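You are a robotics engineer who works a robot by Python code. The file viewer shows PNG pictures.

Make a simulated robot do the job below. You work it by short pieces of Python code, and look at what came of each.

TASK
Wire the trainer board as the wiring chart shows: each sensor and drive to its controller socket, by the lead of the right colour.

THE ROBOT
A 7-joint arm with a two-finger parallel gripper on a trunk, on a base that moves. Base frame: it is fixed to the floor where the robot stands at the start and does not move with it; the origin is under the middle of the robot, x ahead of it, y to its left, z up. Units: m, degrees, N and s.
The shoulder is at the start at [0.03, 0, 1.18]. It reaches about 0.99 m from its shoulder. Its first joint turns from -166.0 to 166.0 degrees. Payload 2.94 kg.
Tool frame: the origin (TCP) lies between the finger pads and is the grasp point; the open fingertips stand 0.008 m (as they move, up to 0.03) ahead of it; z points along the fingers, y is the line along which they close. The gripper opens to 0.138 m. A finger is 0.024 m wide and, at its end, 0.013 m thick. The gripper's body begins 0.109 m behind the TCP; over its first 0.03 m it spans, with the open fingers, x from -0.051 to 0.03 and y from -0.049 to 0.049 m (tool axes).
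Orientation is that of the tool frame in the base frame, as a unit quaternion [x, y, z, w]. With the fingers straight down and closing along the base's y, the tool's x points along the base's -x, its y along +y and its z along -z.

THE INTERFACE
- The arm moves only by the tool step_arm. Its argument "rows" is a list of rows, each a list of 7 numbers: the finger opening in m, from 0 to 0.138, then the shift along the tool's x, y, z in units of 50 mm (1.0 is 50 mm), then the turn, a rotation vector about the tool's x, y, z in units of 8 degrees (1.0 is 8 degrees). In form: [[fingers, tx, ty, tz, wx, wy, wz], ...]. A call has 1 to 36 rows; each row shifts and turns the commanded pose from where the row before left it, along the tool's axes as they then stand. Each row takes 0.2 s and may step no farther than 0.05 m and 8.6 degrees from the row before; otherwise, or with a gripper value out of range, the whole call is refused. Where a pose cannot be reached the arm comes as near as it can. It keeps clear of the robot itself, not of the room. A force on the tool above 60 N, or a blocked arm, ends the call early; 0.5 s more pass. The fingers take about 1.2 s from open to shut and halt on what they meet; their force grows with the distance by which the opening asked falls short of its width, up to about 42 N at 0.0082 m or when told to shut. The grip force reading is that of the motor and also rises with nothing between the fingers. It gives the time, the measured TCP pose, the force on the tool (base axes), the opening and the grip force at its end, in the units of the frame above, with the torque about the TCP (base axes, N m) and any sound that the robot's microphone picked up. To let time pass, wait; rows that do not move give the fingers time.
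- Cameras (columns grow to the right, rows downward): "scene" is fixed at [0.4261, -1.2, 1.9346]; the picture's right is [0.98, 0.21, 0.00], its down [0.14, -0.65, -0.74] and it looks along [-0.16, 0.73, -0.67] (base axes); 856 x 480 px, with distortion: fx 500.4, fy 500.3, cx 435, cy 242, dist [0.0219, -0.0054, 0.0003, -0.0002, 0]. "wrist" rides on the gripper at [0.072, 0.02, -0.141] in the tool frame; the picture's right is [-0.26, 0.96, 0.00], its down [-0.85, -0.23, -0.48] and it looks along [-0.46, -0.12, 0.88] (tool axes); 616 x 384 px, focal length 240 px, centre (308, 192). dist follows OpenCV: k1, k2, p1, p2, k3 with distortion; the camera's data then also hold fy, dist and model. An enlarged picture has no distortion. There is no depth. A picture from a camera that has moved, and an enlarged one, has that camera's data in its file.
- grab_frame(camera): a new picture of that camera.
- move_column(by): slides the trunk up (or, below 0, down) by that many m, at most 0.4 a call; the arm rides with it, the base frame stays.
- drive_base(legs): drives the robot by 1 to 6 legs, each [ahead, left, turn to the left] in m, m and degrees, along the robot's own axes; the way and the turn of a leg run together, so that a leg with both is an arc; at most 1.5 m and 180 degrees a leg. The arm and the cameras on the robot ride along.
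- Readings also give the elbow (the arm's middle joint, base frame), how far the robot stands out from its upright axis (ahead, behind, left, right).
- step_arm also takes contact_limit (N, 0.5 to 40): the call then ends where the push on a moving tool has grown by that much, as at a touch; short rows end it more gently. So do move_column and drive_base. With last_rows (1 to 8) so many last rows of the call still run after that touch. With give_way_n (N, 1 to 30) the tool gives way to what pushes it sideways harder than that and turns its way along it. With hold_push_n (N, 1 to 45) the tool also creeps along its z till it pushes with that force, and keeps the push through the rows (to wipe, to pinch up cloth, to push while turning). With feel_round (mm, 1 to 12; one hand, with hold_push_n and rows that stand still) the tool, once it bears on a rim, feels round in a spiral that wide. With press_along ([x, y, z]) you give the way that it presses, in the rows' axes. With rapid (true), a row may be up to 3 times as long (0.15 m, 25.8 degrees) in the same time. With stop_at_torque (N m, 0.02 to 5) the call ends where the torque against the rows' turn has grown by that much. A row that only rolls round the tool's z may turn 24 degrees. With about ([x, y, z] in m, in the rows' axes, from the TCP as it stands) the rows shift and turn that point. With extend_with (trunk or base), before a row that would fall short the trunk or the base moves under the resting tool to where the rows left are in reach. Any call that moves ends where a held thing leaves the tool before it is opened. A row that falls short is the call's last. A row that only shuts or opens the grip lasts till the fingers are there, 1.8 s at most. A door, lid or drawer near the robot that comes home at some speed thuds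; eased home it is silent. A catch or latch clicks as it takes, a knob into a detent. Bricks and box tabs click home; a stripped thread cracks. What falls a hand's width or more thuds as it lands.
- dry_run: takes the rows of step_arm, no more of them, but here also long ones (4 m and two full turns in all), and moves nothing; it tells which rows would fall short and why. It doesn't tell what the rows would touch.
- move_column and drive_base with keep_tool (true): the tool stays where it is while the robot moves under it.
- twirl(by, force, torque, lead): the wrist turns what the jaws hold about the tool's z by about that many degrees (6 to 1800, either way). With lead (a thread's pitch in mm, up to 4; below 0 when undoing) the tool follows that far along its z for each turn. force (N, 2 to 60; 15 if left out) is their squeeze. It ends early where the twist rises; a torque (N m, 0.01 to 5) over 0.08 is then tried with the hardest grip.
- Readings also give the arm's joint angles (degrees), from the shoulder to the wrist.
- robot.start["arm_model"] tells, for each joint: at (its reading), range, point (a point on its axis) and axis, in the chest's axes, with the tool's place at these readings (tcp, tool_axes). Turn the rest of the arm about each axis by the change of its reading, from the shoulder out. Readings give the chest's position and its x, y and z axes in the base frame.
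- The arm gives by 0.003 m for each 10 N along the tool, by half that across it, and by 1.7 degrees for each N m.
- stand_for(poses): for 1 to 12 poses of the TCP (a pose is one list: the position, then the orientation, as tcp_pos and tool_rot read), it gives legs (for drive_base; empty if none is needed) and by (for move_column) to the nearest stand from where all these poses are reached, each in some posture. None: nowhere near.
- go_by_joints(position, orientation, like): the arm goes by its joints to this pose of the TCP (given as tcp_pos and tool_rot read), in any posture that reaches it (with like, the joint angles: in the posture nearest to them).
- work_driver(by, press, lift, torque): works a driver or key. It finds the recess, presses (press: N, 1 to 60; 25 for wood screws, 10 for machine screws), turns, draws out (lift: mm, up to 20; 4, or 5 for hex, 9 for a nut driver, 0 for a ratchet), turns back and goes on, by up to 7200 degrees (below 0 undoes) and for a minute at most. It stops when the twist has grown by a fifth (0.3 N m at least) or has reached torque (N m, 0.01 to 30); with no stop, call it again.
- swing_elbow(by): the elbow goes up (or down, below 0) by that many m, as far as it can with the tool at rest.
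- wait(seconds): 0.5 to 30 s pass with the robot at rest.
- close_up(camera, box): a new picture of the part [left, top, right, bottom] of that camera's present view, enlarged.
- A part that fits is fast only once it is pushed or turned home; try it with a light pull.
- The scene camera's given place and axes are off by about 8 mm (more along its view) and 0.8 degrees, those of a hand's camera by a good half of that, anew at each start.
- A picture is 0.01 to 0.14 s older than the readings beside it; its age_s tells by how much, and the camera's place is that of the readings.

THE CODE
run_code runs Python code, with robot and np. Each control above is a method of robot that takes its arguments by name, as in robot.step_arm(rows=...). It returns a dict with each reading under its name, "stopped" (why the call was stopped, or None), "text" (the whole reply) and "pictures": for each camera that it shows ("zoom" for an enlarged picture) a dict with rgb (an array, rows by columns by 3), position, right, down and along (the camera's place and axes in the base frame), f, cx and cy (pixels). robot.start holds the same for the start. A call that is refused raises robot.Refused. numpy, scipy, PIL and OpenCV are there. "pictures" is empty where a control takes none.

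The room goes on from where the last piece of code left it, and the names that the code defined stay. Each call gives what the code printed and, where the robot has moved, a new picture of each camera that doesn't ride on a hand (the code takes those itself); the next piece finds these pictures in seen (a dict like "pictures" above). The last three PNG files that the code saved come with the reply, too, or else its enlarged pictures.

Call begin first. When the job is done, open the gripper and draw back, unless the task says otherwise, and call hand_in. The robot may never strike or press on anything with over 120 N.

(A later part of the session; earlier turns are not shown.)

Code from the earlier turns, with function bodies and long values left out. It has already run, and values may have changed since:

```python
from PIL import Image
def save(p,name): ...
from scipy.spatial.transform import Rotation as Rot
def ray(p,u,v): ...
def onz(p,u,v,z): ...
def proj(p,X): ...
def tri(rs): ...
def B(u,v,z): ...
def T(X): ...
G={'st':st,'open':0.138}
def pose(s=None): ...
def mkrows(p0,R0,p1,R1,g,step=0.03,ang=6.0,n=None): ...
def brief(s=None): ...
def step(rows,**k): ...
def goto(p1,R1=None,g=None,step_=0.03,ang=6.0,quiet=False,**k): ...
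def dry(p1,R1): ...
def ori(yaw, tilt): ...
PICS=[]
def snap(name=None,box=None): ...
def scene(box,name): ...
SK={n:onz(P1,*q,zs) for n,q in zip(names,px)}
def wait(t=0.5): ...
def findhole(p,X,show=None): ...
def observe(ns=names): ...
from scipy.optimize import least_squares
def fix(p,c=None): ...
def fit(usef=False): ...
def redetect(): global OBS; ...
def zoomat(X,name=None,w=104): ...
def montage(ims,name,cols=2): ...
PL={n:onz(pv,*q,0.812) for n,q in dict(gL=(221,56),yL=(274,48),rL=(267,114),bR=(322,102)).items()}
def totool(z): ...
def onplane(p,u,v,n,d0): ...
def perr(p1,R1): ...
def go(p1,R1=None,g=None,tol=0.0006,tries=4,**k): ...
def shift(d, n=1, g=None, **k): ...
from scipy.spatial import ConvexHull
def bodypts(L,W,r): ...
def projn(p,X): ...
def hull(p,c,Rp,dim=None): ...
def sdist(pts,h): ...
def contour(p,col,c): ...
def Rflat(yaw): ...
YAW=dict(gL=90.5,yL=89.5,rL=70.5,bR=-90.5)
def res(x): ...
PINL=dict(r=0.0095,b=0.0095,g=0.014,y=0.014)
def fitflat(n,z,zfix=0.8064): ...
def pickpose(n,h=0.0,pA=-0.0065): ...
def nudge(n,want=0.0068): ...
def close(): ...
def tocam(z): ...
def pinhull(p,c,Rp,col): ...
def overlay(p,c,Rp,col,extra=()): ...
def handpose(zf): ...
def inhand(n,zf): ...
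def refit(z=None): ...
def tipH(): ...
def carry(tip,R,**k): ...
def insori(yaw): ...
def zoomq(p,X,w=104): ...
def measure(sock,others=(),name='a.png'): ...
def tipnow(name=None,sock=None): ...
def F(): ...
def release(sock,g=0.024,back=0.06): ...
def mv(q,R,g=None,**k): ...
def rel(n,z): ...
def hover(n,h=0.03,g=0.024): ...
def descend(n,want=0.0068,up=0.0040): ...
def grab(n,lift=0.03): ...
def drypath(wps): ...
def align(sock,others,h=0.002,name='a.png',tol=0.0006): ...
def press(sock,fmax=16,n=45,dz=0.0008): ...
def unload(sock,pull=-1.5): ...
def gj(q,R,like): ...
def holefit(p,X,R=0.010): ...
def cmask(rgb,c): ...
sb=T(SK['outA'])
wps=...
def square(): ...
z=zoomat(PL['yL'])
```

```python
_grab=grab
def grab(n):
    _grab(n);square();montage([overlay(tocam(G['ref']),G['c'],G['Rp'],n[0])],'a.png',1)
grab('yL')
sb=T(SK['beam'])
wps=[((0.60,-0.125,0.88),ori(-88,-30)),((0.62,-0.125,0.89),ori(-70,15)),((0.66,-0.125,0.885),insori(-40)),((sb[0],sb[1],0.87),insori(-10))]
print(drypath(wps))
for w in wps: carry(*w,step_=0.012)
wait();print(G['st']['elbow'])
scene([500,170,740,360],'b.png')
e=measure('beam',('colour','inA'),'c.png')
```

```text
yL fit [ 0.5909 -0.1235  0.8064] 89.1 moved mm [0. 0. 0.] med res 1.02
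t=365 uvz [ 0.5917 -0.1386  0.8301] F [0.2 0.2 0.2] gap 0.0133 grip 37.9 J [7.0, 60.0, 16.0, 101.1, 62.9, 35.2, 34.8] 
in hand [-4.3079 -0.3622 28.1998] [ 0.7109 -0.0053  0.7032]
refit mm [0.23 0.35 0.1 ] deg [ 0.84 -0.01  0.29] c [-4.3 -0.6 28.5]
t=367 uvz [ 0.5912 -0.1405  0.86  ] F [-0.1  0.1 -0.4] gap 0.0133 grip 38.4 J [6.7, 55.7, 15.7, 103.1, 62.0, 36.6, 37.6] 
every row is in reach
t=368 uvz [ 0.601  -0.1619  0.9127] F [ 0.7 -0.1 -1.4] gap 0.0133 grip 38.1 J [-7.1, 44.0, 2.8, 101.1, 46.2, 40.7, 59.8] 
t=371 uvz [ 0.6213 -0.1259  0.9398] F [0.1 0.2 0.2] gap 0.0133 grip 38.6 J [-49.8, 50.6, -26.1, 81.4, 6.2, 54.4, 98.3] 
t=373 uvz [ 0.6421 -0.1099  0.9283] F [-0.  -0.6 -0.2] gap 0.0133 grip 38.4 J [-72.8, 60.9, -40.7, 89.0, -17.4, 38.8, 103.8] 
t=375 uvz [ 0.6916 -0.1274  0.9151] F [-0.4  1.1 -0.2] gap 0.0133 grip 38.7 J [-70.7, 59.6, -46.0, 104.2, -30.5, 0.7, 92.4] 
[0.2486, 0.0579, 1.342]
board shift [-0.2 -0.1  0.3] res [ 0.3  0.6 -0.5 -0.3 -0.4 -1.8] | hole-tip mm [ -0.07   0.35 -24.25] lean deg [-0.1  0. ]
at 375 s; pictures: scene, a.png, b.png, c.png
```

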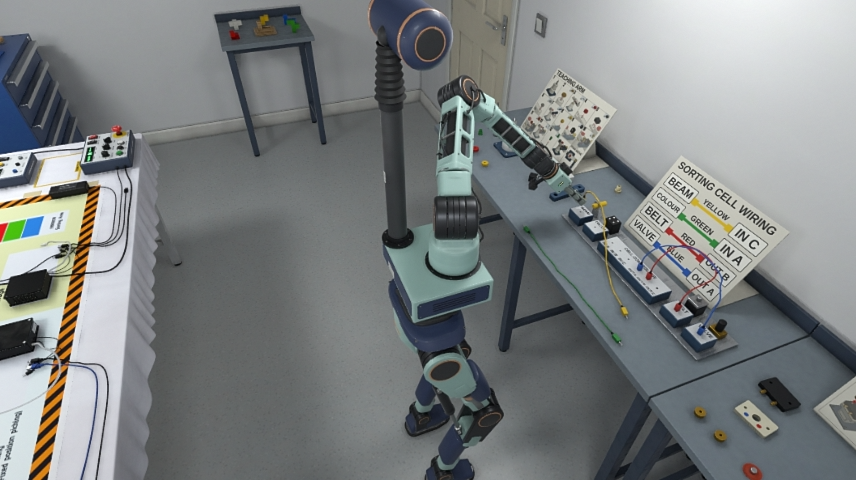

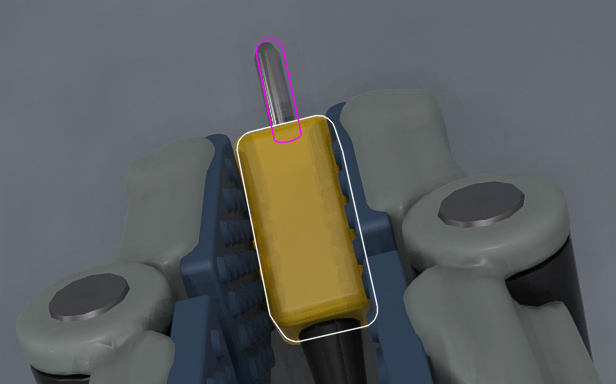

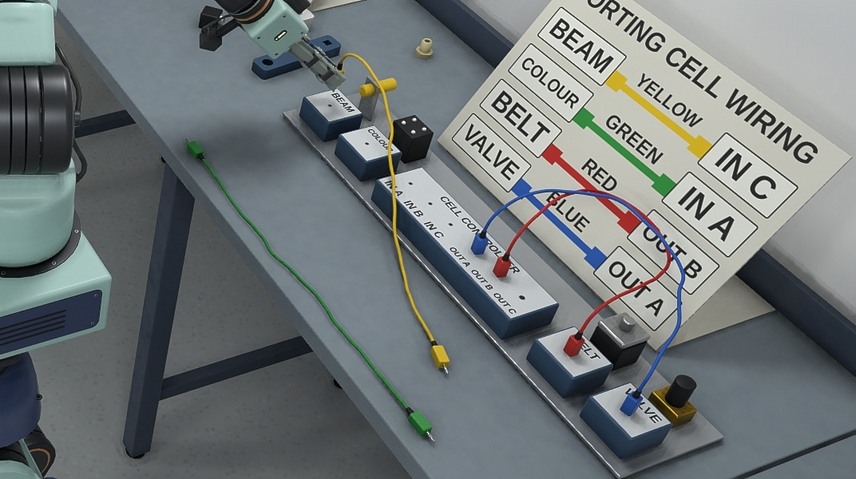

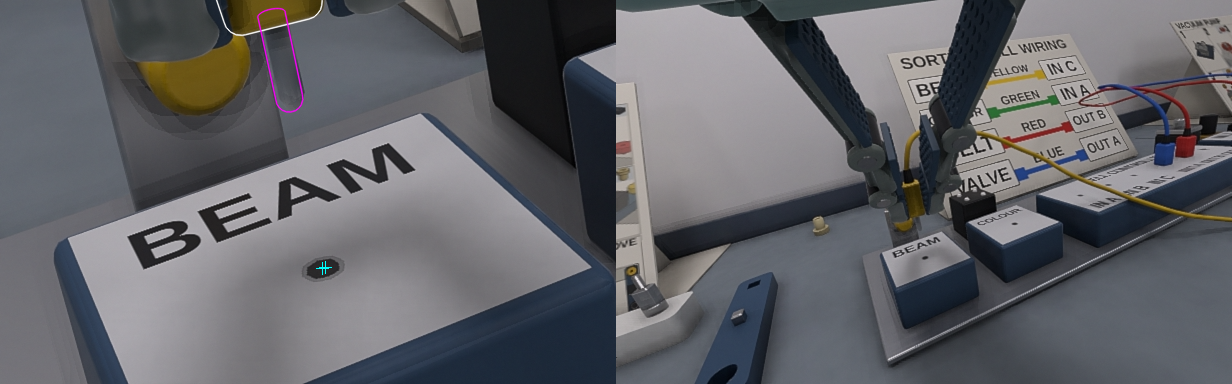

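```python
G['c'][1]=-0.0005
e=align('beam',('colour',))
press('beam',fmax=15,n=55)
tipnow('b.png','beam');
```

```text
board shift [-0.  -0.2  0.2] res [ 0.1  0.2 -0.2 -0.6] | hole-tip mm [  0.1    0.55 -24.37] lean deg [-0.1  0. ]
board shift [-0.4  0.1 -1.1] res [ 0.1  0.  -0.2  0. ] | hole-tip mm [-0.64  0.6  -4.17] lean deg [-0.2  0.1]
board shift [-0.6 -0.4 -0.7] res [ 0.   0.  -0.1 -0. ] | hole-tip mm [-0.55  0.55 -3.21] lean deg [-0.2  0.1]
board shift [0.5 0.  0.2] res [ 0.   0.1 -0.1 -0.4] | hole-tip mm [ 0.41  0.15 -2.22] lean deg [-0.1  0.1]
[-1.5 -0.8  0.8] [-0.1 -0.1 -0. ] 0.0133
[-1.5 -0.9  0.8] [-0.1 -0.1 -0.1] 0.0133
[-0.6  0.9  0.4] [-0.1  0.  -0.1] 0.0133
[-0.5 -0.5 -0.9] [0.3 0.4 0. ] 0.0133
[-1.5  0.4 -1.2] [ 0.5  0.1 -0.2] 0.0133
[-0.3 -0.8 -3. ] [ 0.9 -0.1  0.5] 0.0133
[-0.4 -0.8 -3. ] [1.3 0.  0.8] 0.0133
[ 0.2  0.4 -3.8] [1.7 0.1 0.2] 0.0133
[ 0.5  0.5 -4.2] [ 1.1 -0.2  2.2] 0.0133
[ 0.4  0.5 -4.3] [ 0.6 -0.3  2.7] 0.0133
[-0.1  0.2 -4.7] [ 1.  -0.3  3.6] 0.0133
[-0.1  0.2 -4.7] [0.6 0.1 3.1] 0.0133
[ 0.4 -0.8 -7.2] [ 1.  -0.1  4.2] 0.0133
[-0.4  0.5 -6.8] [ 1.  -0.6  2.8] 0.0133
[-1.4  0.2 -9. ] [ 0.3 -0.5  3.5] 0.0133
[-1.4  0.1 -9.2] [ 0.4 -0.8  3.9] 0.0133
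[-1.4  0.1 -9.2] [ 0.6 -0.3  4.1] 0.0133
[ 0.2 -1.2 -9.5] [-1.6 -0.2  5.6] 0.0133
[ 0.5 -0.2 -9.5] [ 0.1 -0.3  7.5] 0.0133
[ 0.6 -0.2 -9.6] [-0.1 -0.7  8.2] 0.0133
[  0.1  -0.3 -10.8] [-2.3  0.3  9.5] 0.0133
[  0.2  -0.2 -10.9] [-0.3 -0.5 10. ] 0.0133
[  0.2  -0.2 -10.9] [-0.1 -0.7 10. ] 0.0133
[-0.8 -0.3 -9.6] [-2.2 -0.5 11.7] 0.0133
[-0.7 -0.4 -9.7] [-0.6 -0.2 12.1] 0.0133
   ! heard: snap
[  0.9  -0.7 -13.2] [ 0.6 -0.3  8.4] 0.0133
[  0.   -0.4 -15.2] [ 0.  -0.   9.5] 0.0133
[ -0.1  -0.5 -15.3] [ 0.1 -0.3 10.8] 0.0133
[ -0.1  -0.5 -15.3] [ 0.  -0.  11.9] 0.0133
[ -0.   -0.4 -15.3] [-0.2  0.1 13.6] 0.0133
[ -0.1  -0.5 -15.3] [-1.  -0.  15.6] 0.0133
tip-socket mm [  1.6  -0.1 -14.9]
at 407 s; pictures: scene, a.png, b.png
```

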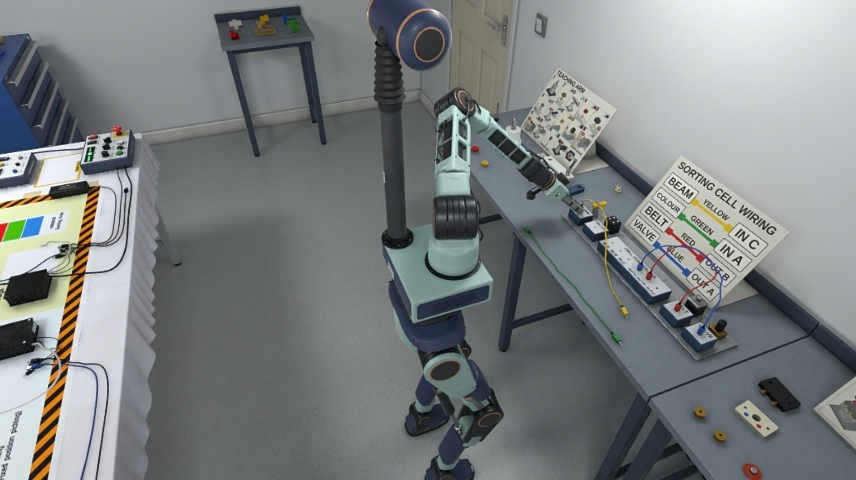

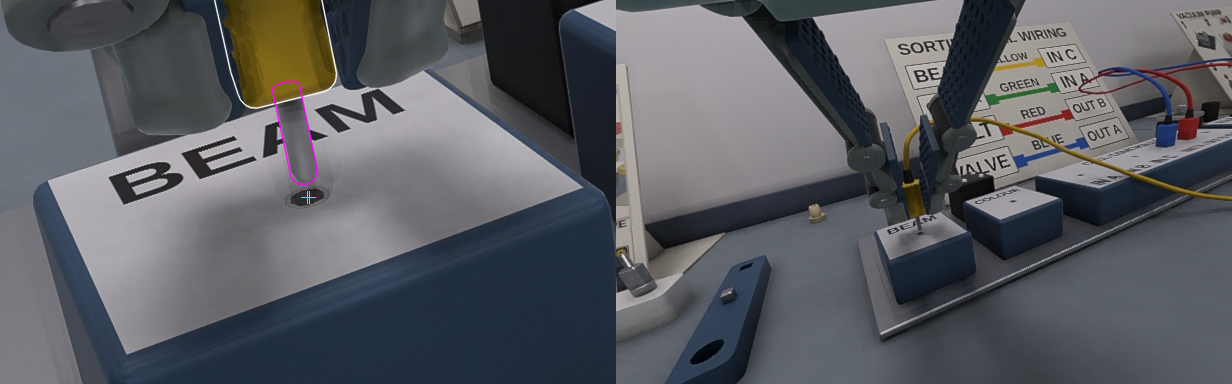

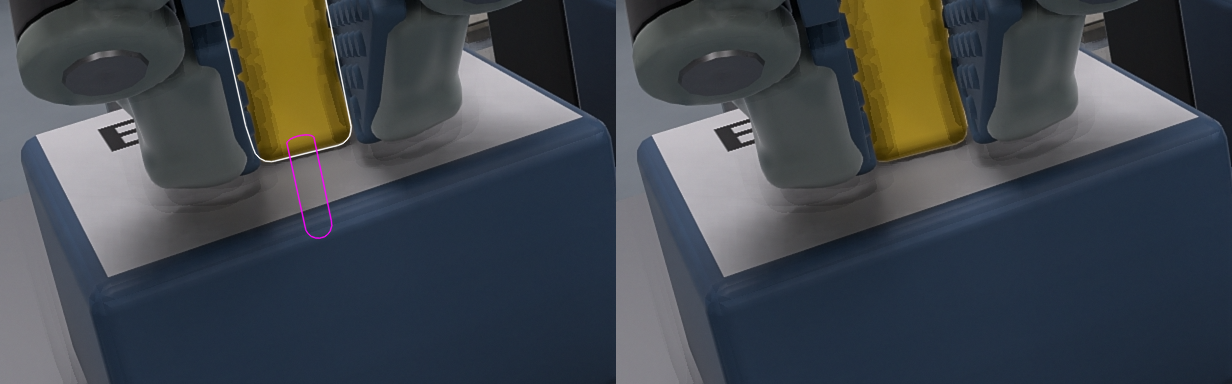

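```python
unload('beam',pull=-1.0);release('beam')
mv((0.57,-0.14,1.05),ori(-10,30))
gj((0.55,-0.35,1.06),ori(50,-5),[-10,25,0,100,0,55,-50])
mv((0.58,-0.48,0.98),ori(80,-30),g=0.04);wait()
pv=fix(snap('c.png'))
scene([500,170,740,360],'b.png')
```

```text
[ -0.1  -0.5 -15.4] [-0.5 -0.1 12.2]
[ -0.1  -0.5 -15.3] [ 0.4 -0.2  8.1]
[ -0.1  -0.5 -15.3] [ 0.8 -0.2  4.9]
[ -0.1  -0.5 -15.3] [1.  0.8 0.5]
[ -0.1  -0.5 -15.3] [ 0.6  0.4 -0.2]
[ -0.3  -0.6 -15.3] [0.1 0.3 0. ]
[ -0.1  -0.4 -15.3] [-0.3  0.2 -2.7]
t=415 uvz [ 0.6921 -0.1276  0.8747] F [ 0.4  0.2 -0.1] gap 0.0236 grip 0.0 J [-71.0, 66.1, -46.5, 102.5, -27.0, -2.4, 93.4] 
t=418 uvz [ 0.6498 -0.1201  0.9185] F [ 0.5  0.2 -0.2] gap 0.0241 grip 0.1 J [-78.3, 59.0, -49.2, 110.4, -26.4, -0.5, 92.2] 
t=419 uvz [ 0.5705 -0.1398  1.0478] F [ 0.4 -0.7 -0.5] gap 0.0241 grip 0.1 J [-63.4, 20.8, -28.7, 116.6, -27.8, 26.7, 70.9] 
t=422 uvz [ 0.5497 -0.3495  1.06  ] F [-0.5  0.1  0.1] gap 0.0237 grip 0.0 J [-11.0, 19.8, -6.2, 105.8, -1.3, 58.2, -44.2] 
t=424 uvz [ 0.5821 -0.4829  0.9809] F [-0.4  0.  -0.7] gap 0.0401 grip 0.0 J [-12.5, 35.9, -11.2, 102.6, -29.3, 53.0, -57.3]
at 424 s; pictures: scene, a.png, c.png, b.png
```

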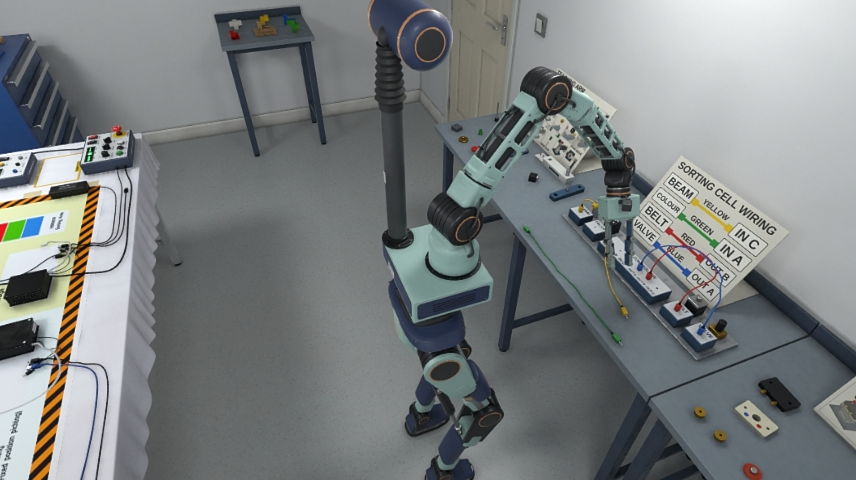

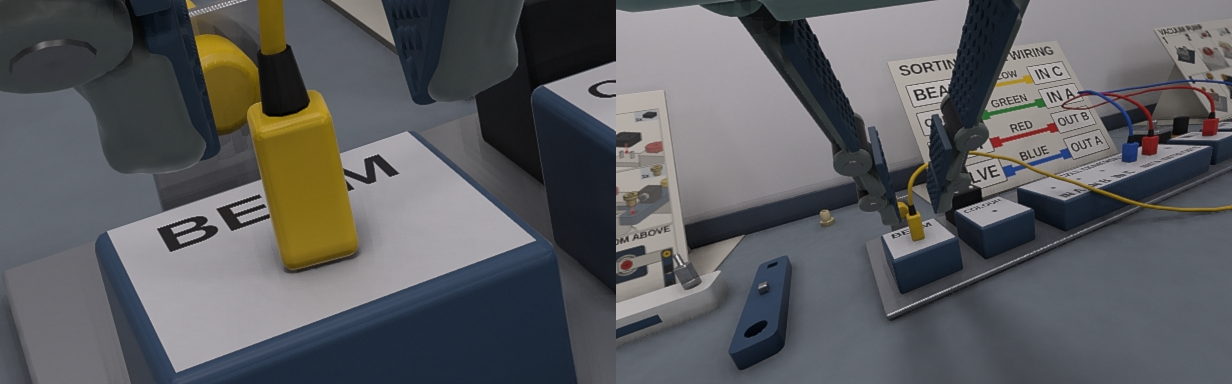

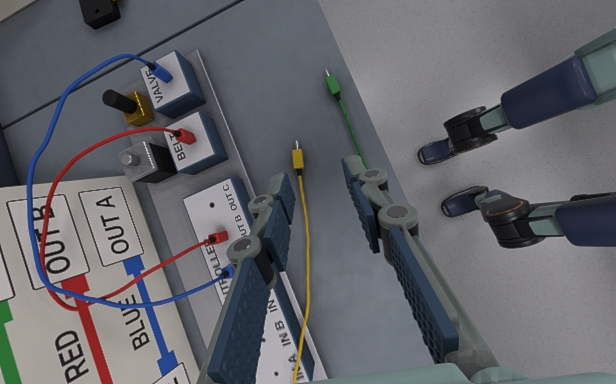

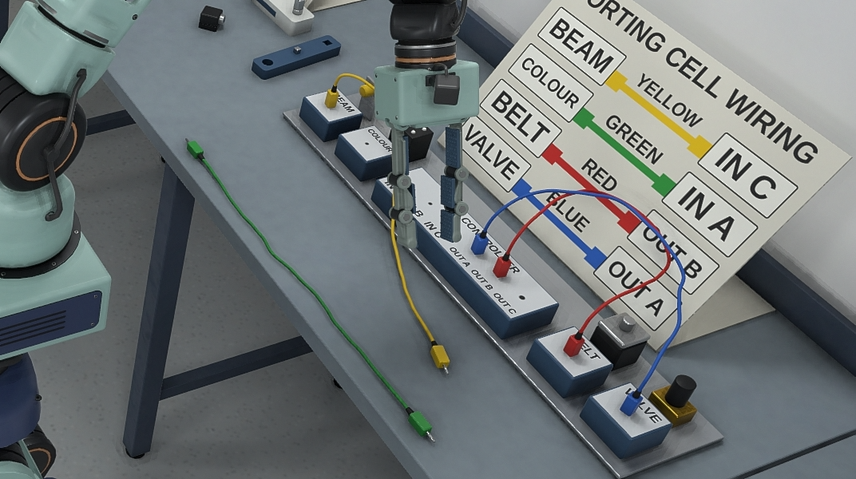

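```python
PL['yR']=onz(pv,297,159,0.8064);YAW['yR']=-103;print(T(PL['yR']))
z=zoomat(PL['yR']);im=fitflat('yR',z)
hover('yR');descend('yR')
```

```text
[ 0.6021 -0.5497  0.8064]
yR fit [ 0.6011 -0.549   0.8064] -108.3 moved mm [-1.1  0.7  0. ] med res 1.27
t=426 uvz [ 0.6069 -0.5315  0.8606] F [-0.2 -0.7  0.2] gap 0.024 grip 0.1 J [-14.0, 62.6, -16.2, 84.1, -31.5, 58.0, -44.7] 
yR fit [ 0.6019 -0.5492  0.8064] -108.8 moved mm [ 0.8 -0.1  0. ] med res 1.81
t=428 uvz [ 0.6074 -0.5328  0.8345] F [0.  0.1 0.3] gap 0.0238 grip 0.2 J [-13.9, 66.1, -16.1, 82.2, -31.7, 56.9, -43.4] 
yR fit [ 0.601  -0.5499  0.8064] -108.8 moved mm [-0.8 -0.7  0. ] med res 1.87
plug centre from corner (along,side,up) mm [ 6.5 -0.2 -0.8] tcp z 0.8345
yR fit [ 0.601  -0.5486  0.8064] -108.9 moved mm [0.  1.2 0. ] med res 1.99
plug centre from corner (along,side,up) mm [6.7 0.1 1.2] tcp z 0.8315
yR fit [ 0.6007 -0.55    0.8064] -109.0 moved mm [-0.3 -1.3  0. ] med res 2.12
plug centre from corner (along,side,up) mm [6.7 0.2 2.5] tcp z 0.8309
yR fit [ 0.6007 -0.5488  0.8064] -108.9 moved mm [0.  1.2 0. ] med res 2.03
plug centre from corner (along,side,up) mm [6.6 0.2 3.7] tcp z 0.8307
t=432 uvz [ 0.6056 -0.5327  0.8307] F [-0.2  0.2 -0. ] gap 0.0242 grip 0.0 J [-13.9, 66.8, -16.1, 81.9, -31.7, 56.7, -43.2]
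at 432 s; pictures: scene, a.png, b.png
```

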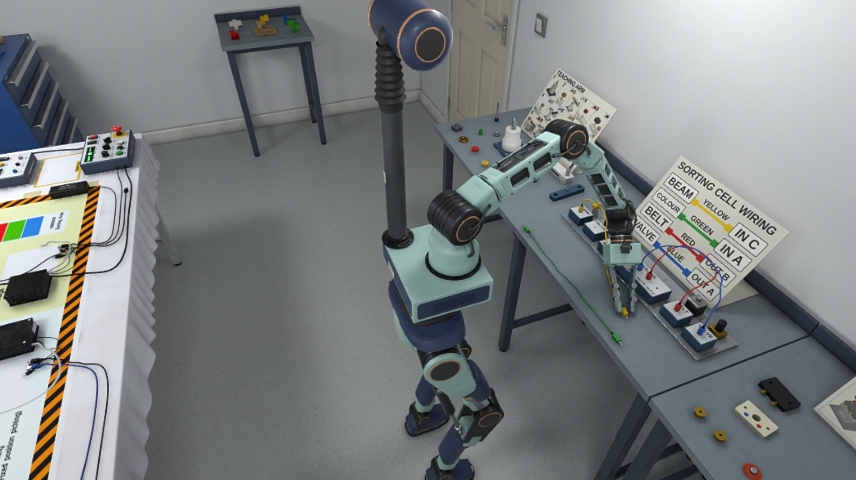

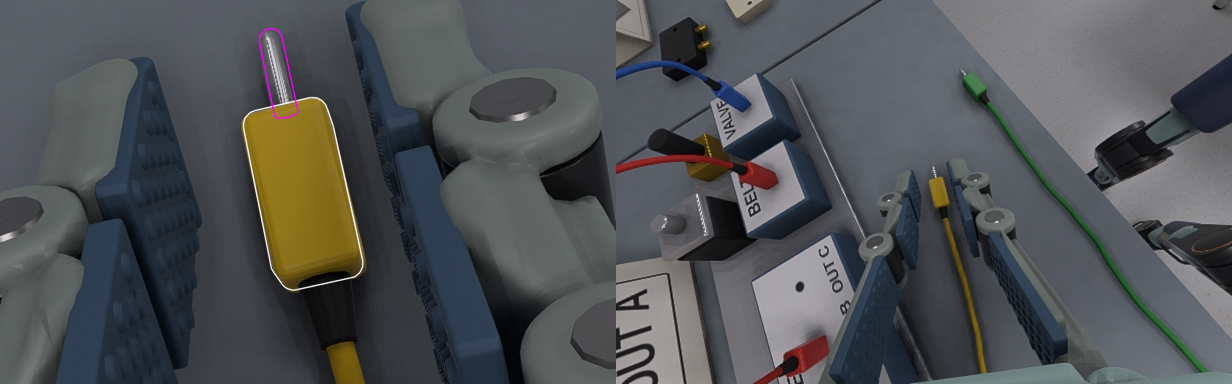

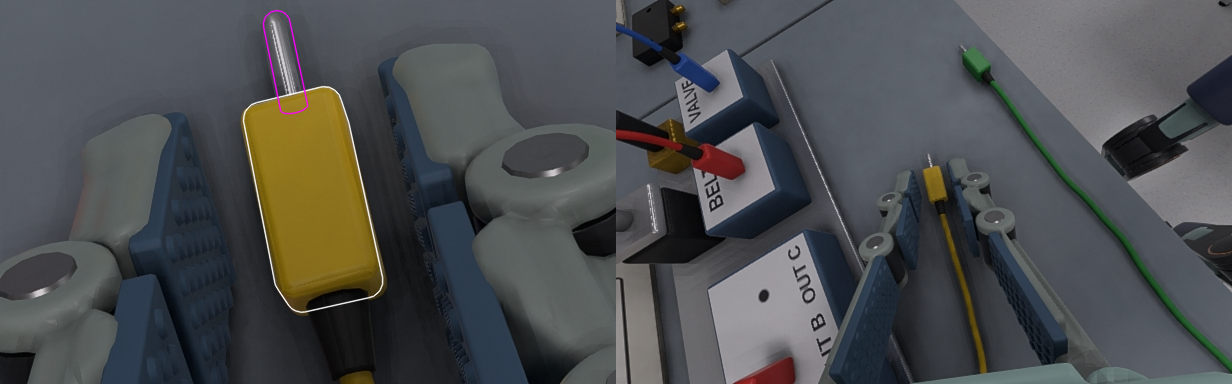

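```python
def fitfull(n,zs):
    cts=[contour(z,n[0],PL[n])[0] for z in zs]
    def mk(x): return x[:3],Rflat(x[3]*1000)@Rot.from_euler('yx',[x[4]*1000,x[5]*1000],degrees=True).as_matrix()
    def res(x):
        c,Rp=mk(x);o=x[6:].reshape(-1,3)
        return np.r_[np.concatenate([(sdist(ct,hull(z,c+d,Rp)[1])+0.5)*0.3 for z,ct,d in zip(zs,cts,o)]),o.ravel()/0.0007]
    s=least_squares(res,np.r_[PL[n],YAW[n]/1000,0,0,np.zeros(3*len(zs))],loss='soft_l1',x_scale=0.001)
    print('c',T(s.x[:3]),'yaw,pitch(down+),roll',s.x[3:6]*1000,'med',np.median(abs(s.fun))/0.3)
    c,Rp=mk(s.x);return [overlay(z,c+d,Rp,n[0]) for z,d in zip(zs,s.x[6:].reshape(-1,3))],s.x
zs=[fix(p) for p in PICS[-14:] if p['f']>1000];print([T(z['position']).round(3) for z in zs])
ims,x_=fitfull('yR',[zs[0],zs[1],zs[-1]]);montage(ims,'a.png')
scene([605,290,645,325],'b.png')
```

```text
[array([ 0.569, -0.478,  1.135]), array([ 0.607, -0.489,  1.01 ]), array([ 0.608, -0.491,  0.982]), array([ 0.607, -0.489,  0.981]), array([ 0.607, -0.49 ,  0.979]), array([ 0.607, -0.489,  0.978])]
c [ 0.6009 -0.5487  0.808 ] yaw,pitch(down+),roll [-109.1004  -12.6365   -3.5838] med 0.6026804468643405
at 432 s; pictures: a.png, b.png
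```

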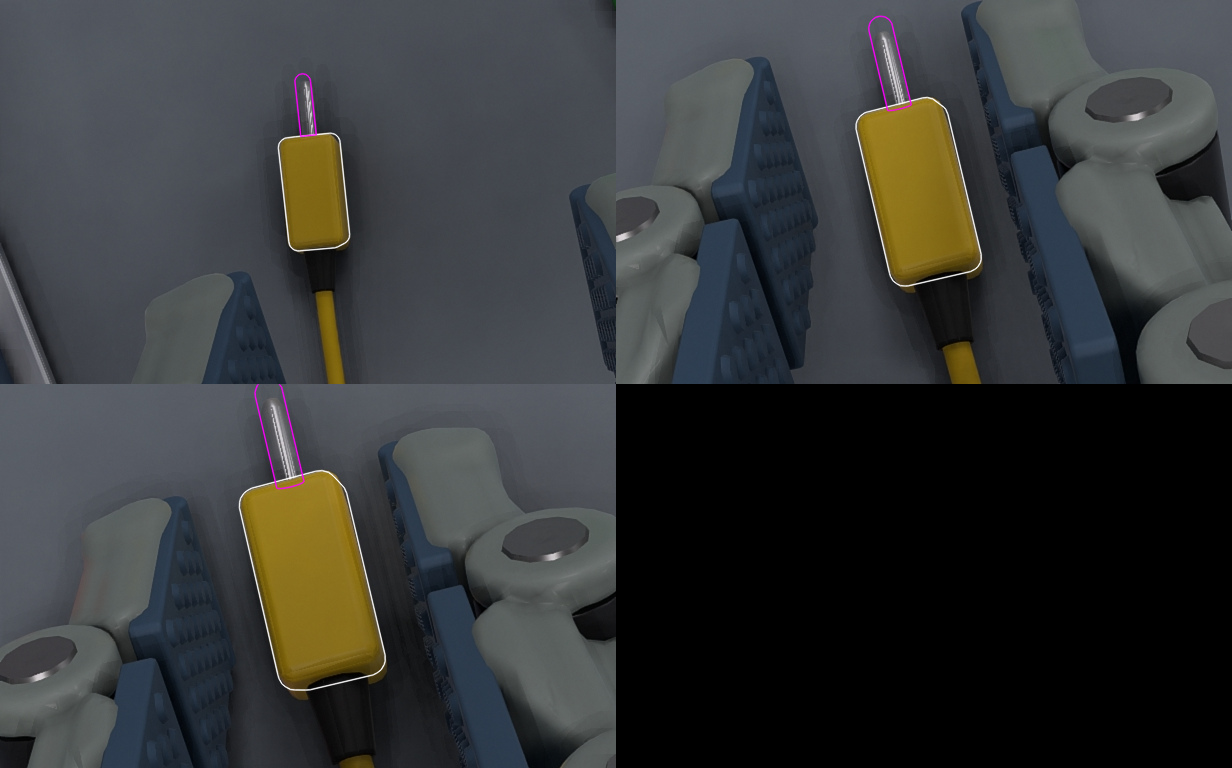

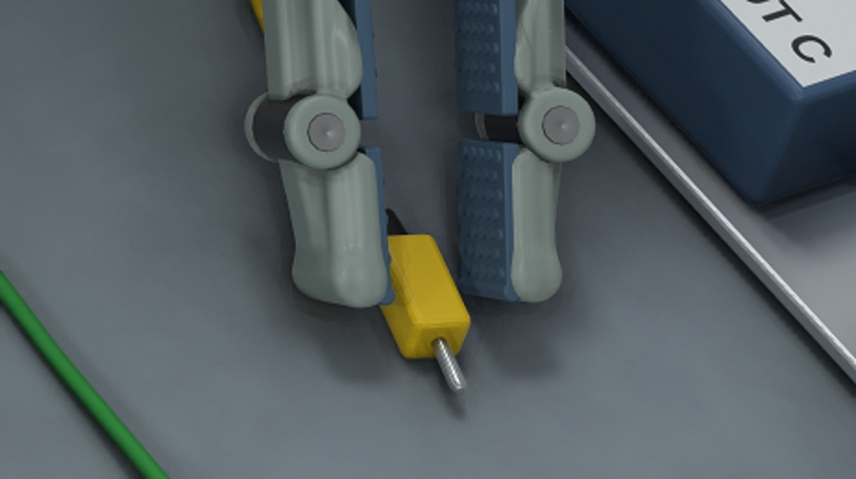

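```python
def convexcontour(z,col,c):
    ct=contour(z,col,c)[0];h=ConvexHull(ct);return ct[sdist(ct,h)>-1.2]
def fitfull(n,zs,kps=None):
    cts=[convexcontour(z,n[0],PL[n]) for z in zs]
    def mk(x): return x[:3],Rflat(x[3]*1000)@Rot.from_euler('yx',[x[4]*1000,x[5]*1000],degrees=True).as_matrix()
    def res(x):
        c,Rp=mk(x);o=x[6:].reshape(-1,3);r=[(sdist(ct,hull(z,c+d,Rp)[1])+0.5)*0.3 for z,ct,d in zip(zs,cts,o)]
        if kps:
            for z,d,(a,b) in zip(zs,o,kps): r+=[proj(z,c+d+Rp[:,0]*(0.013+PINL[n[0]]))-a,(proj(z,c+d-Rp[:,0]*0.0228)-b)*0.5]
        return np.r_[np.concatenate(r),o.ravel()/0.0007]
    s=least_squares(res,np.r_[PL[n],YAW[n]/1000,0,0,np.zeros(3*len(zs))],loss='soft_l1',x_scale=0.001)
    print('c',T(s.x[:3]),'yaw,pitch(down+),roll',s.x[3:6]*1000,'med',np.median(abs(s.fun))/0.3)
    c,Rp=mk(s.x);return [overlay(z,c+d,Rp,n[0]) for z,d in zip(zs,s.x[6:].reshape(-1,3))],s.x
ims,x_=fitfull('yR',[zs[0],zs[1],zs[-1]])
ims,x_=fitfull('yR',[zs[0],zs[1],zs[-1]],[((304,80),(324,291)),((267,29),(340,343)),((271,10),(357,371))]);montage(ims,'a.png')
```

```text
c [ 0.601  -0.5475  0.8106] yaw,pitch(down+),roll [-107.7793   -1.2842   -2.0456] med 0.339722219183912
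c [ 0.601  -0.5476  0.8102] yaw,pitch(down+),roll [-107.677     0.2869   -2.2081] med 0.37092120989639454
at 432 s; pictures: a.png
```

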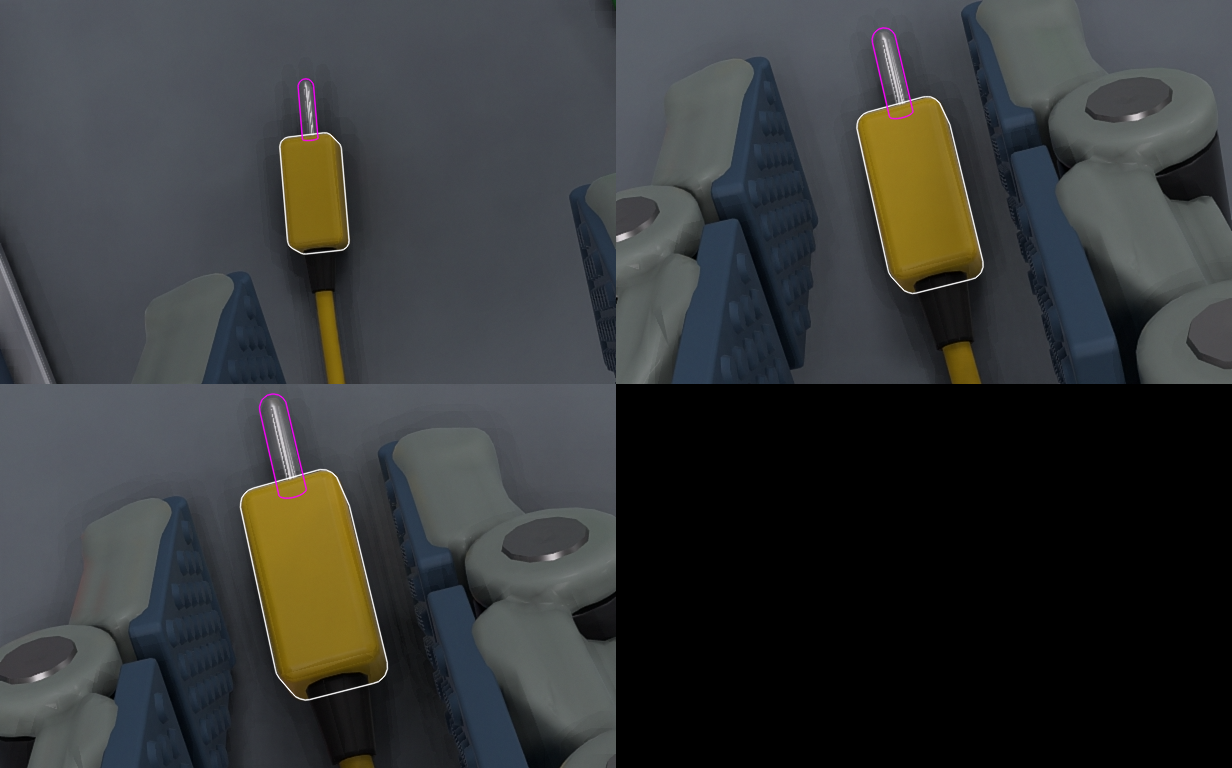

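```python
grab('yR')
sb=T(SK['inC'])
wps=[((0.61,-0.54,0.89),ori(71,-30)),((0.63,-0.50,0.92),ori(60,15)),((0.67,-0.44,0.92),insori(35)),((sb[0],sb[1],0.90),insori(5))]
print(drypath(wps))
for w in wps: carry(*w,step_=0.012)
wait();print(G['st']['elbow'])
scene([500,150,740,340],'b.png')
e=measure('inC',('inB','inA'),'c.png')
```

```text
yR fit [ 0.6007 -0.5488  0.8064] -108.8 moved mm [-0.  0.  0.] med res 2.05
t=435 uvz [ 0.6055 -0.5327  0.8308] F [-0.4  0.3 -0.2] gap 0.0132 grip 38.6 J [-13.9, 66.8, -16.1, 81.9, -31.7, 56.7, -43.2] 
in hand [-4.8738 -0.2961 29.0935] [0.7043 0.0045 0.7099]
refit mm [0.23 0.44 0.04] deg [2.83 0.   0.85] c [-4.9 -0.6 29.4]
t=436 uvz [ 0.6067 -0.5314  0.8592] F [-0.2  0.  -0.6] gap 0.0132 grip 38.8 J [-14.0, 63.0, -16.2, 83.7, -31.6, 58.3, -44.4] 
every row is in reach
t=438 uvz [ 0.6211 -0.5064  0.9258] F [-0.7  1.2 -0.2] gap 0.0132 grip 38.8 J [-6.9, 48.4, -9.8, 89.1, -25.6, 55.5, -54.7] 
t=440 uvz [ 0.6317 -0.5     0.9707] F [-0.2 -0.7 -0.7] gap 0.0132 grip 39.2 J [30.7, 37.0, 14.0, 97.0, 8.8, 44.5, -85.7] 
t=443 uvz [ 0.649  -0.4536  0.9641] F [-0.9 -0.5  0.6] gap 0.0132 grip 38.8 J [65.8, 47.8, 49.6, 118.0, 42.5, 9.9, -109.4] 
t=445 uvz [ 0.6983 -0.397   0.9465] F [-0.7  0.1  0.1] gap 0.0132 grip 38.7 J [57.9, 65.4, 66.8, 122.4, 45.1, -41.7, -90.8] 
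[0.6139, -0.3724, 1.3195]
board shift [-0.7 -0.  -0.2] res [ 0.1  0.3  0.  -0.1 -0.1 -0.6] | hole-tip mm [ -0.89  -0.71 -54.5 ] lean deg [-0.1  0.1]
at 445 s; pictures: scene, a.png, b.png, c.png
```

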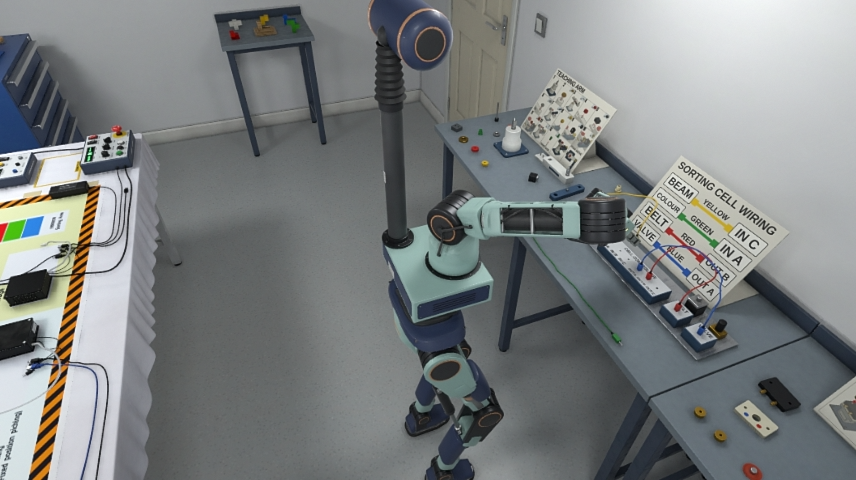

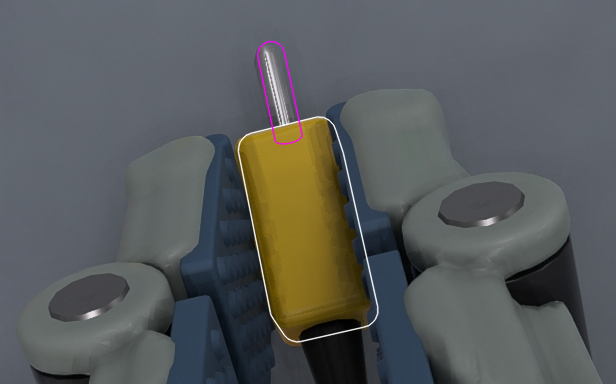

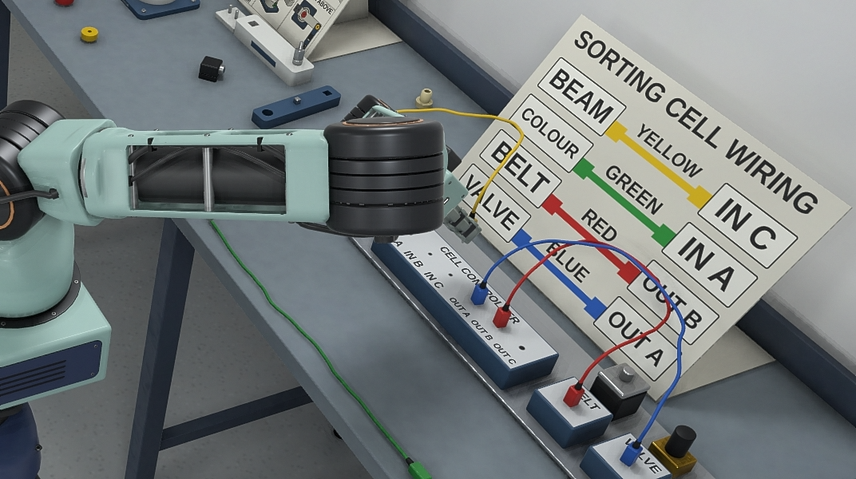

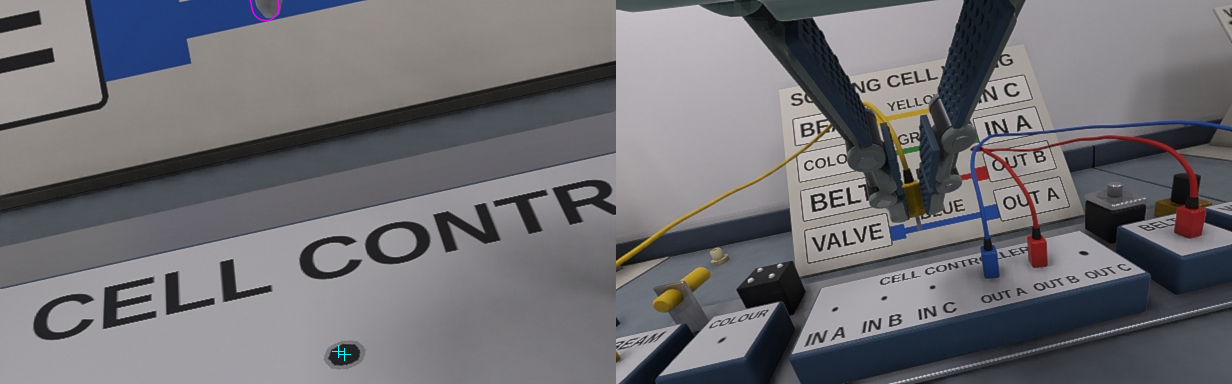

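```python
G['c'][1]=-0.00055
e=measure('inC',('inB','inA'),None);shift(e+[0,0,0.02],4);wait()
e=align('inC',('inB','inA'))
press('inC',fmax=15,n=55)
tipnow('b.png','inC');
```

```text
board shift [-0.7 -0.  -0.2] res [ 0.1  0.3 -0.  -0.1 -0.1 -0.5] | hole-tip mm [ -0.91  -0.41 -54.49] lean deg [-0.1  0.1]
board shift [-0.7  0.4 -0.1] res [ 0.   0.3  0.1 -0.  -0.2 -0.6] | hole-tip mm [ -0.64  -0.38 -19.37] lean deg [-0.1  0.1]
board shift [-0.9 -0.5  0.5] res [ 0.1 -0.2 -0.1  0.3 -0.   0.1] | hole-tip mm [ 0.36  0.17 -4.32] lean deg [-0.2  0. ]
board shift [-1.1 -0.1 -0.3] res [ 0.1  0.1 -0.   0.2 -0.1 -0.5] | hole-tip mm [ 0.13  0.19 -3.19] lean deg [-0.2  0.1]
[-0.1 -1.1  2.2] [-0.1 -0.2 -0.4] 0.0132
[ 0.9 -1.5  1.3] [-0.  -0.2 -0.3] 0.0132
[ 0.9 -1.4  1.3] [-0.  -0.1 -0.4] 0.0132
[-1.1 -1.  -0.2] [-0.  -0.1 -0.3] 0.0132
[-0.7  0.1 -1.8] [-0.1  0.2 -0.1] 0.0132
[-0.7  0.1 -1.8] [ 0.1 -0.  -0.1] 0.0132
[-0.1  0.  -2.3] [0.6 0.4 2.1] 0.0132
[-0.1  0.  -2.4] [0.6 0.5 2.8] 0.0132
[-1.1 -0.1 -3.5] [2.2 1.2 1.4] 0.0132
[-1.1 -0.1 -3.5] [2.2 1.1 1.4] 0.0132
[-0.   0.1 -4.4] [1.2 0.2 2.6] 0.0132
[ 1.  -0.9 -5.4] [1.5 1.  3.5] 0.0132
[ 0.9 -1.  -5.9] [0.9 0.  4.5] 0.0132
[-0.   0.5 -6.1] [0.7 0.5 4.1] 0.0132
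[-0.1  0.1 -7.6] [ 0.5 -0.3  2.6] 0.0132
[ 0.3 -0.6 -8.8] [ 0.8 -0.3  3.8] 0.0132
[ 0.3 -0.6 -9.1] [0.1 0.1 4.5] 0.0132
[ 0.3  0.4 -9.6] [ 0.6 -0.3  5.9] 0.0132
[ 0.5  0.5 -9.8] [0.4 0.  6.8] 0.0132
[-0.9  0.9 -8.6] [ 0.5 -0.1  8. ] 0.0132
[-0.9  0.9 -8.6] [ 0.6 -0.5  8.3] 0.0132
[-0.9  0.9 -8.7] [ 0.3 -0.4  8.2] 0.0132
[  1.    0.2 -10.1] [ 0.2 -0.2 10.2] 0.0132
[  1.    0.1 -10.3] [-1.2 -0.2 10.7] 0.0132
[ -0.3  -1.  -10.5] [-0.4 -0.4 11.9] 0.0132
[  0.1   0.4 -13. ] [-1.  -0.5  8.6] 0.0132
   ! heard: snap
[ -0.2  -0.2 -15.2] [0.2 0.1 8.8] 0.0132
[  1.5  -0.  -14.9] [ 0.1 -0.5  8.9] 0.0132
[  1.5  -0.1 -15.2] [-2.  -0.6 10.1] 0.0132
[  1.4  -0.1 -15.2] [-0.3 -0.6 12.4] 0.0132
[  1.4  -0.1 -15.2] [-0.2 -0.5 11.8] 0.0132
[  0.5  -1.1 -15.4] [-0.5 -0.6 14.1] 0.0132
[  0.6  -1.  -15.3] [-1.  -0.7 15.6] 0.0132
tip-socket mm [  1.3   1.4 -14.4]
at 480 s; pictures: scene, a.png, b.png
```

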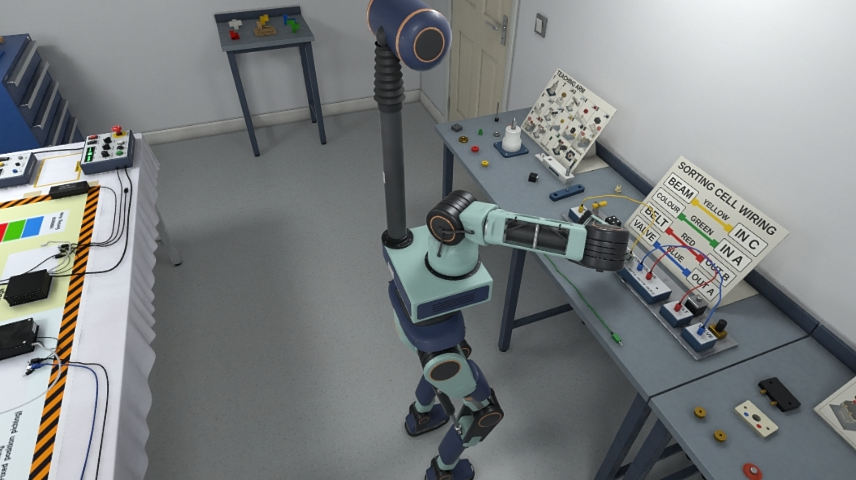

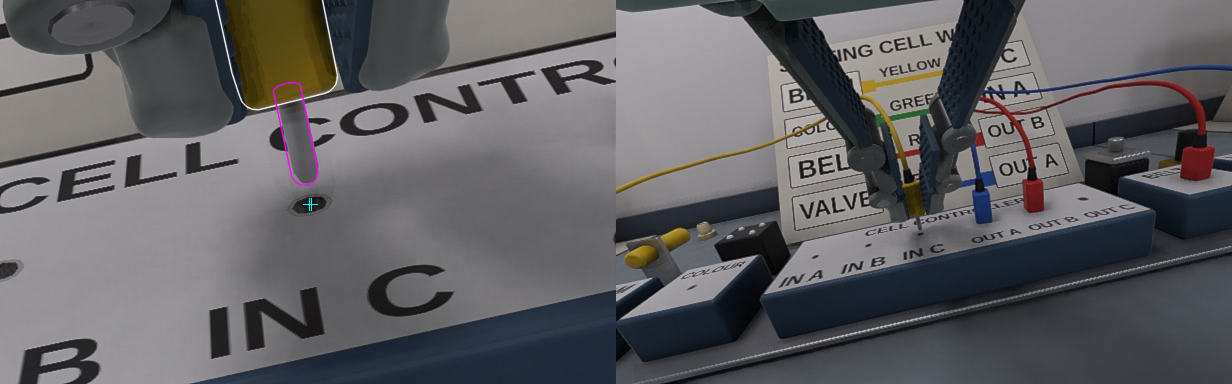

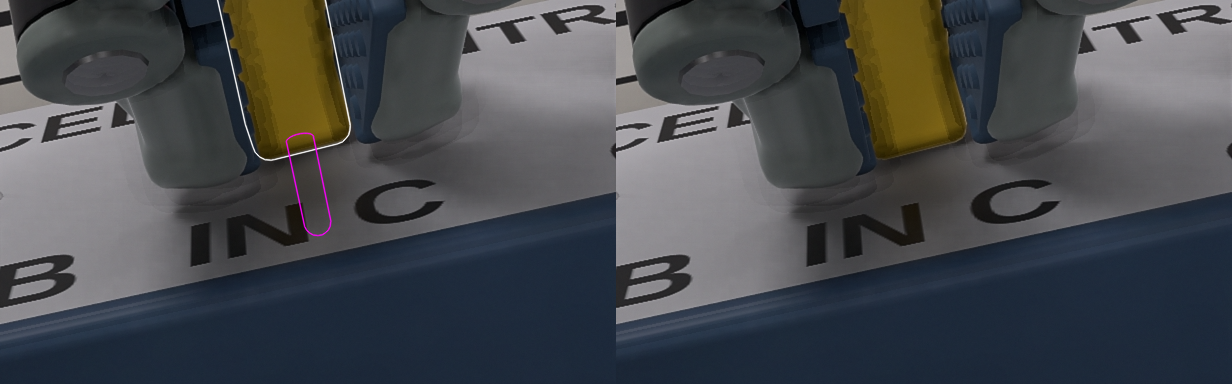

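```python
unload('inC',pull=-1.0);release('inC')
Image.open('a.png').save('c.png')
mv((0.58,-0.40,1.05),ori(5,35))
gj((0.54,-0.25,1.05),ori(-60,-10),[-10,25,0,105,10,55,60])
mv((0.52,-0.17,0.93),ori(-90,-40),g=0.035);wait()
z=zoomat(PL['gL']);im=fitflat('gL',z)
hover('gL');descend('gL')
```

```text
[  0.4  -1.  -15.3] [ 0.1 -0.5 12.3]
[  0.4  -1.1 -15.5] [ 0.2 -0.5  8.3]
[  0.5  -1.1 -15.4] [ 0.8 -0.   4.7]
[  0.4  -1.  -15.4] [ 1.1 -0.8  2.7]
[  0.4  -1.1 -15.3] [ 1.3 -0.   1.2]
[  0.4  -1.1 -15.3] [ 0.6 -0.2  0.2]
[  0.3  -1.1 -15.3] [ 0.1  0.4 -2.5]
t=488 uvz [ 0.6981 -0.3973  0.8752] F [ 0.   0.3 -0.4] gap 0.0238 grip 0.0 J [55.9, 75.1, 61.1, 119.9, 33.4, -44.1, -87.4] 
t=490 uvz [ 0.6549 -0.4004  0.9182] F [-0.1  0.2  0.2] gap 0.0241 grip 0.3 J [62.1, 68.8, 65.8, 129.7, 36.8, -45.7, -86.6] 
t=492 uvz [ 0.5805 -0.4002  1.0491] F [-0.   0.1 -0.1] gap 0.0241 grip 0.0 J [78.6, 37.6, 86.3, 136.1, 88.2, -30.7, -110.4] 
t=496 uvz [ 0.5393 -0.2504  1.0495] F [ 0.6  0.3 -0.3] gap 0.0241 grip 0.7 J [-9.9, 21.6, 1.3, 105.7, 11.0, 56.7, 64.5] 
t=498 uvz [ 0.5211 -0.1705  0.9299] F [-0.5  0.7  0.5] gap 0.0349 grip 0.0 J [9.1, 37.9, 16.5, 120.3, 59.7, 34.8, 40.2] 
gL fit [ 0.5137 -0.11    0.8064] 90.3 moved mm [-0.8  2.3  0.5] med res 0.45
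t=500 uvz [ 0.5128 -0.1265  0.8602] F [-0.3  0.9  0. ] gap 0.0239 grip 0.0 J [11.9, 53.3, 23.4, 117.0, 69.9, 28.3, 24.9] 
gL fit [ 0.5144 -0.1104  0.8064] 90.3 moved mm [ 0.7 -0.5  0. ] med res 0.52
t=502 uvz [ 0.5143 -0.1271  0.8357] F [ 0.1 -0.1 -0.1] gap 0.0234 grip 0.0 J [12.3, 57.3, 23.6, 115.2, 70.9, 26.9, 21.8] 
gL fit [ 0.5145 -0.1107  0.8064] 90.3 moved mm [ 0.1 -0.3  0. ] med res 0.69
plug centre from corner (along,side,up) mm [ 5.4  0.7 -1.8] tcp z 0.8357
gL fit [ 0.5137 -0.1098  0.8064] 90.4 moved mm [-0.8  1.   0. ] med res 0.48
plug centre from corner (along,side,up) mm [ 6.4 -0.   2.9] tcp z 0.8329
gL fit [ 0.5148 -0.1105  0.8064] 90.2 moved mm [ 1.1 -0.8  0. ] med res 0.67
plug centre from corner (along,side,up) mm [6.8 0.  3. ] tcp z 0.8306
gL fit [ 0.5137 -0.1105  0.8064] 90.3 moved mm [-1.  0.  0.] med res 0.45
plug centre from corner (along,side,up) mm [ 6.4 -0.   4.9] tcp z 0.8314
t=505 uvz [ 0.5145 -0.1295  0.8314] F [-0.1 -0.3  0. ] gap 0.0239 grip 0.3 J [12.6, 58.3, 23.6, 114.9, 71.1, 26.6, 20.9]
at 505 s; pictures: scene, c.png, a.png, b.png
```

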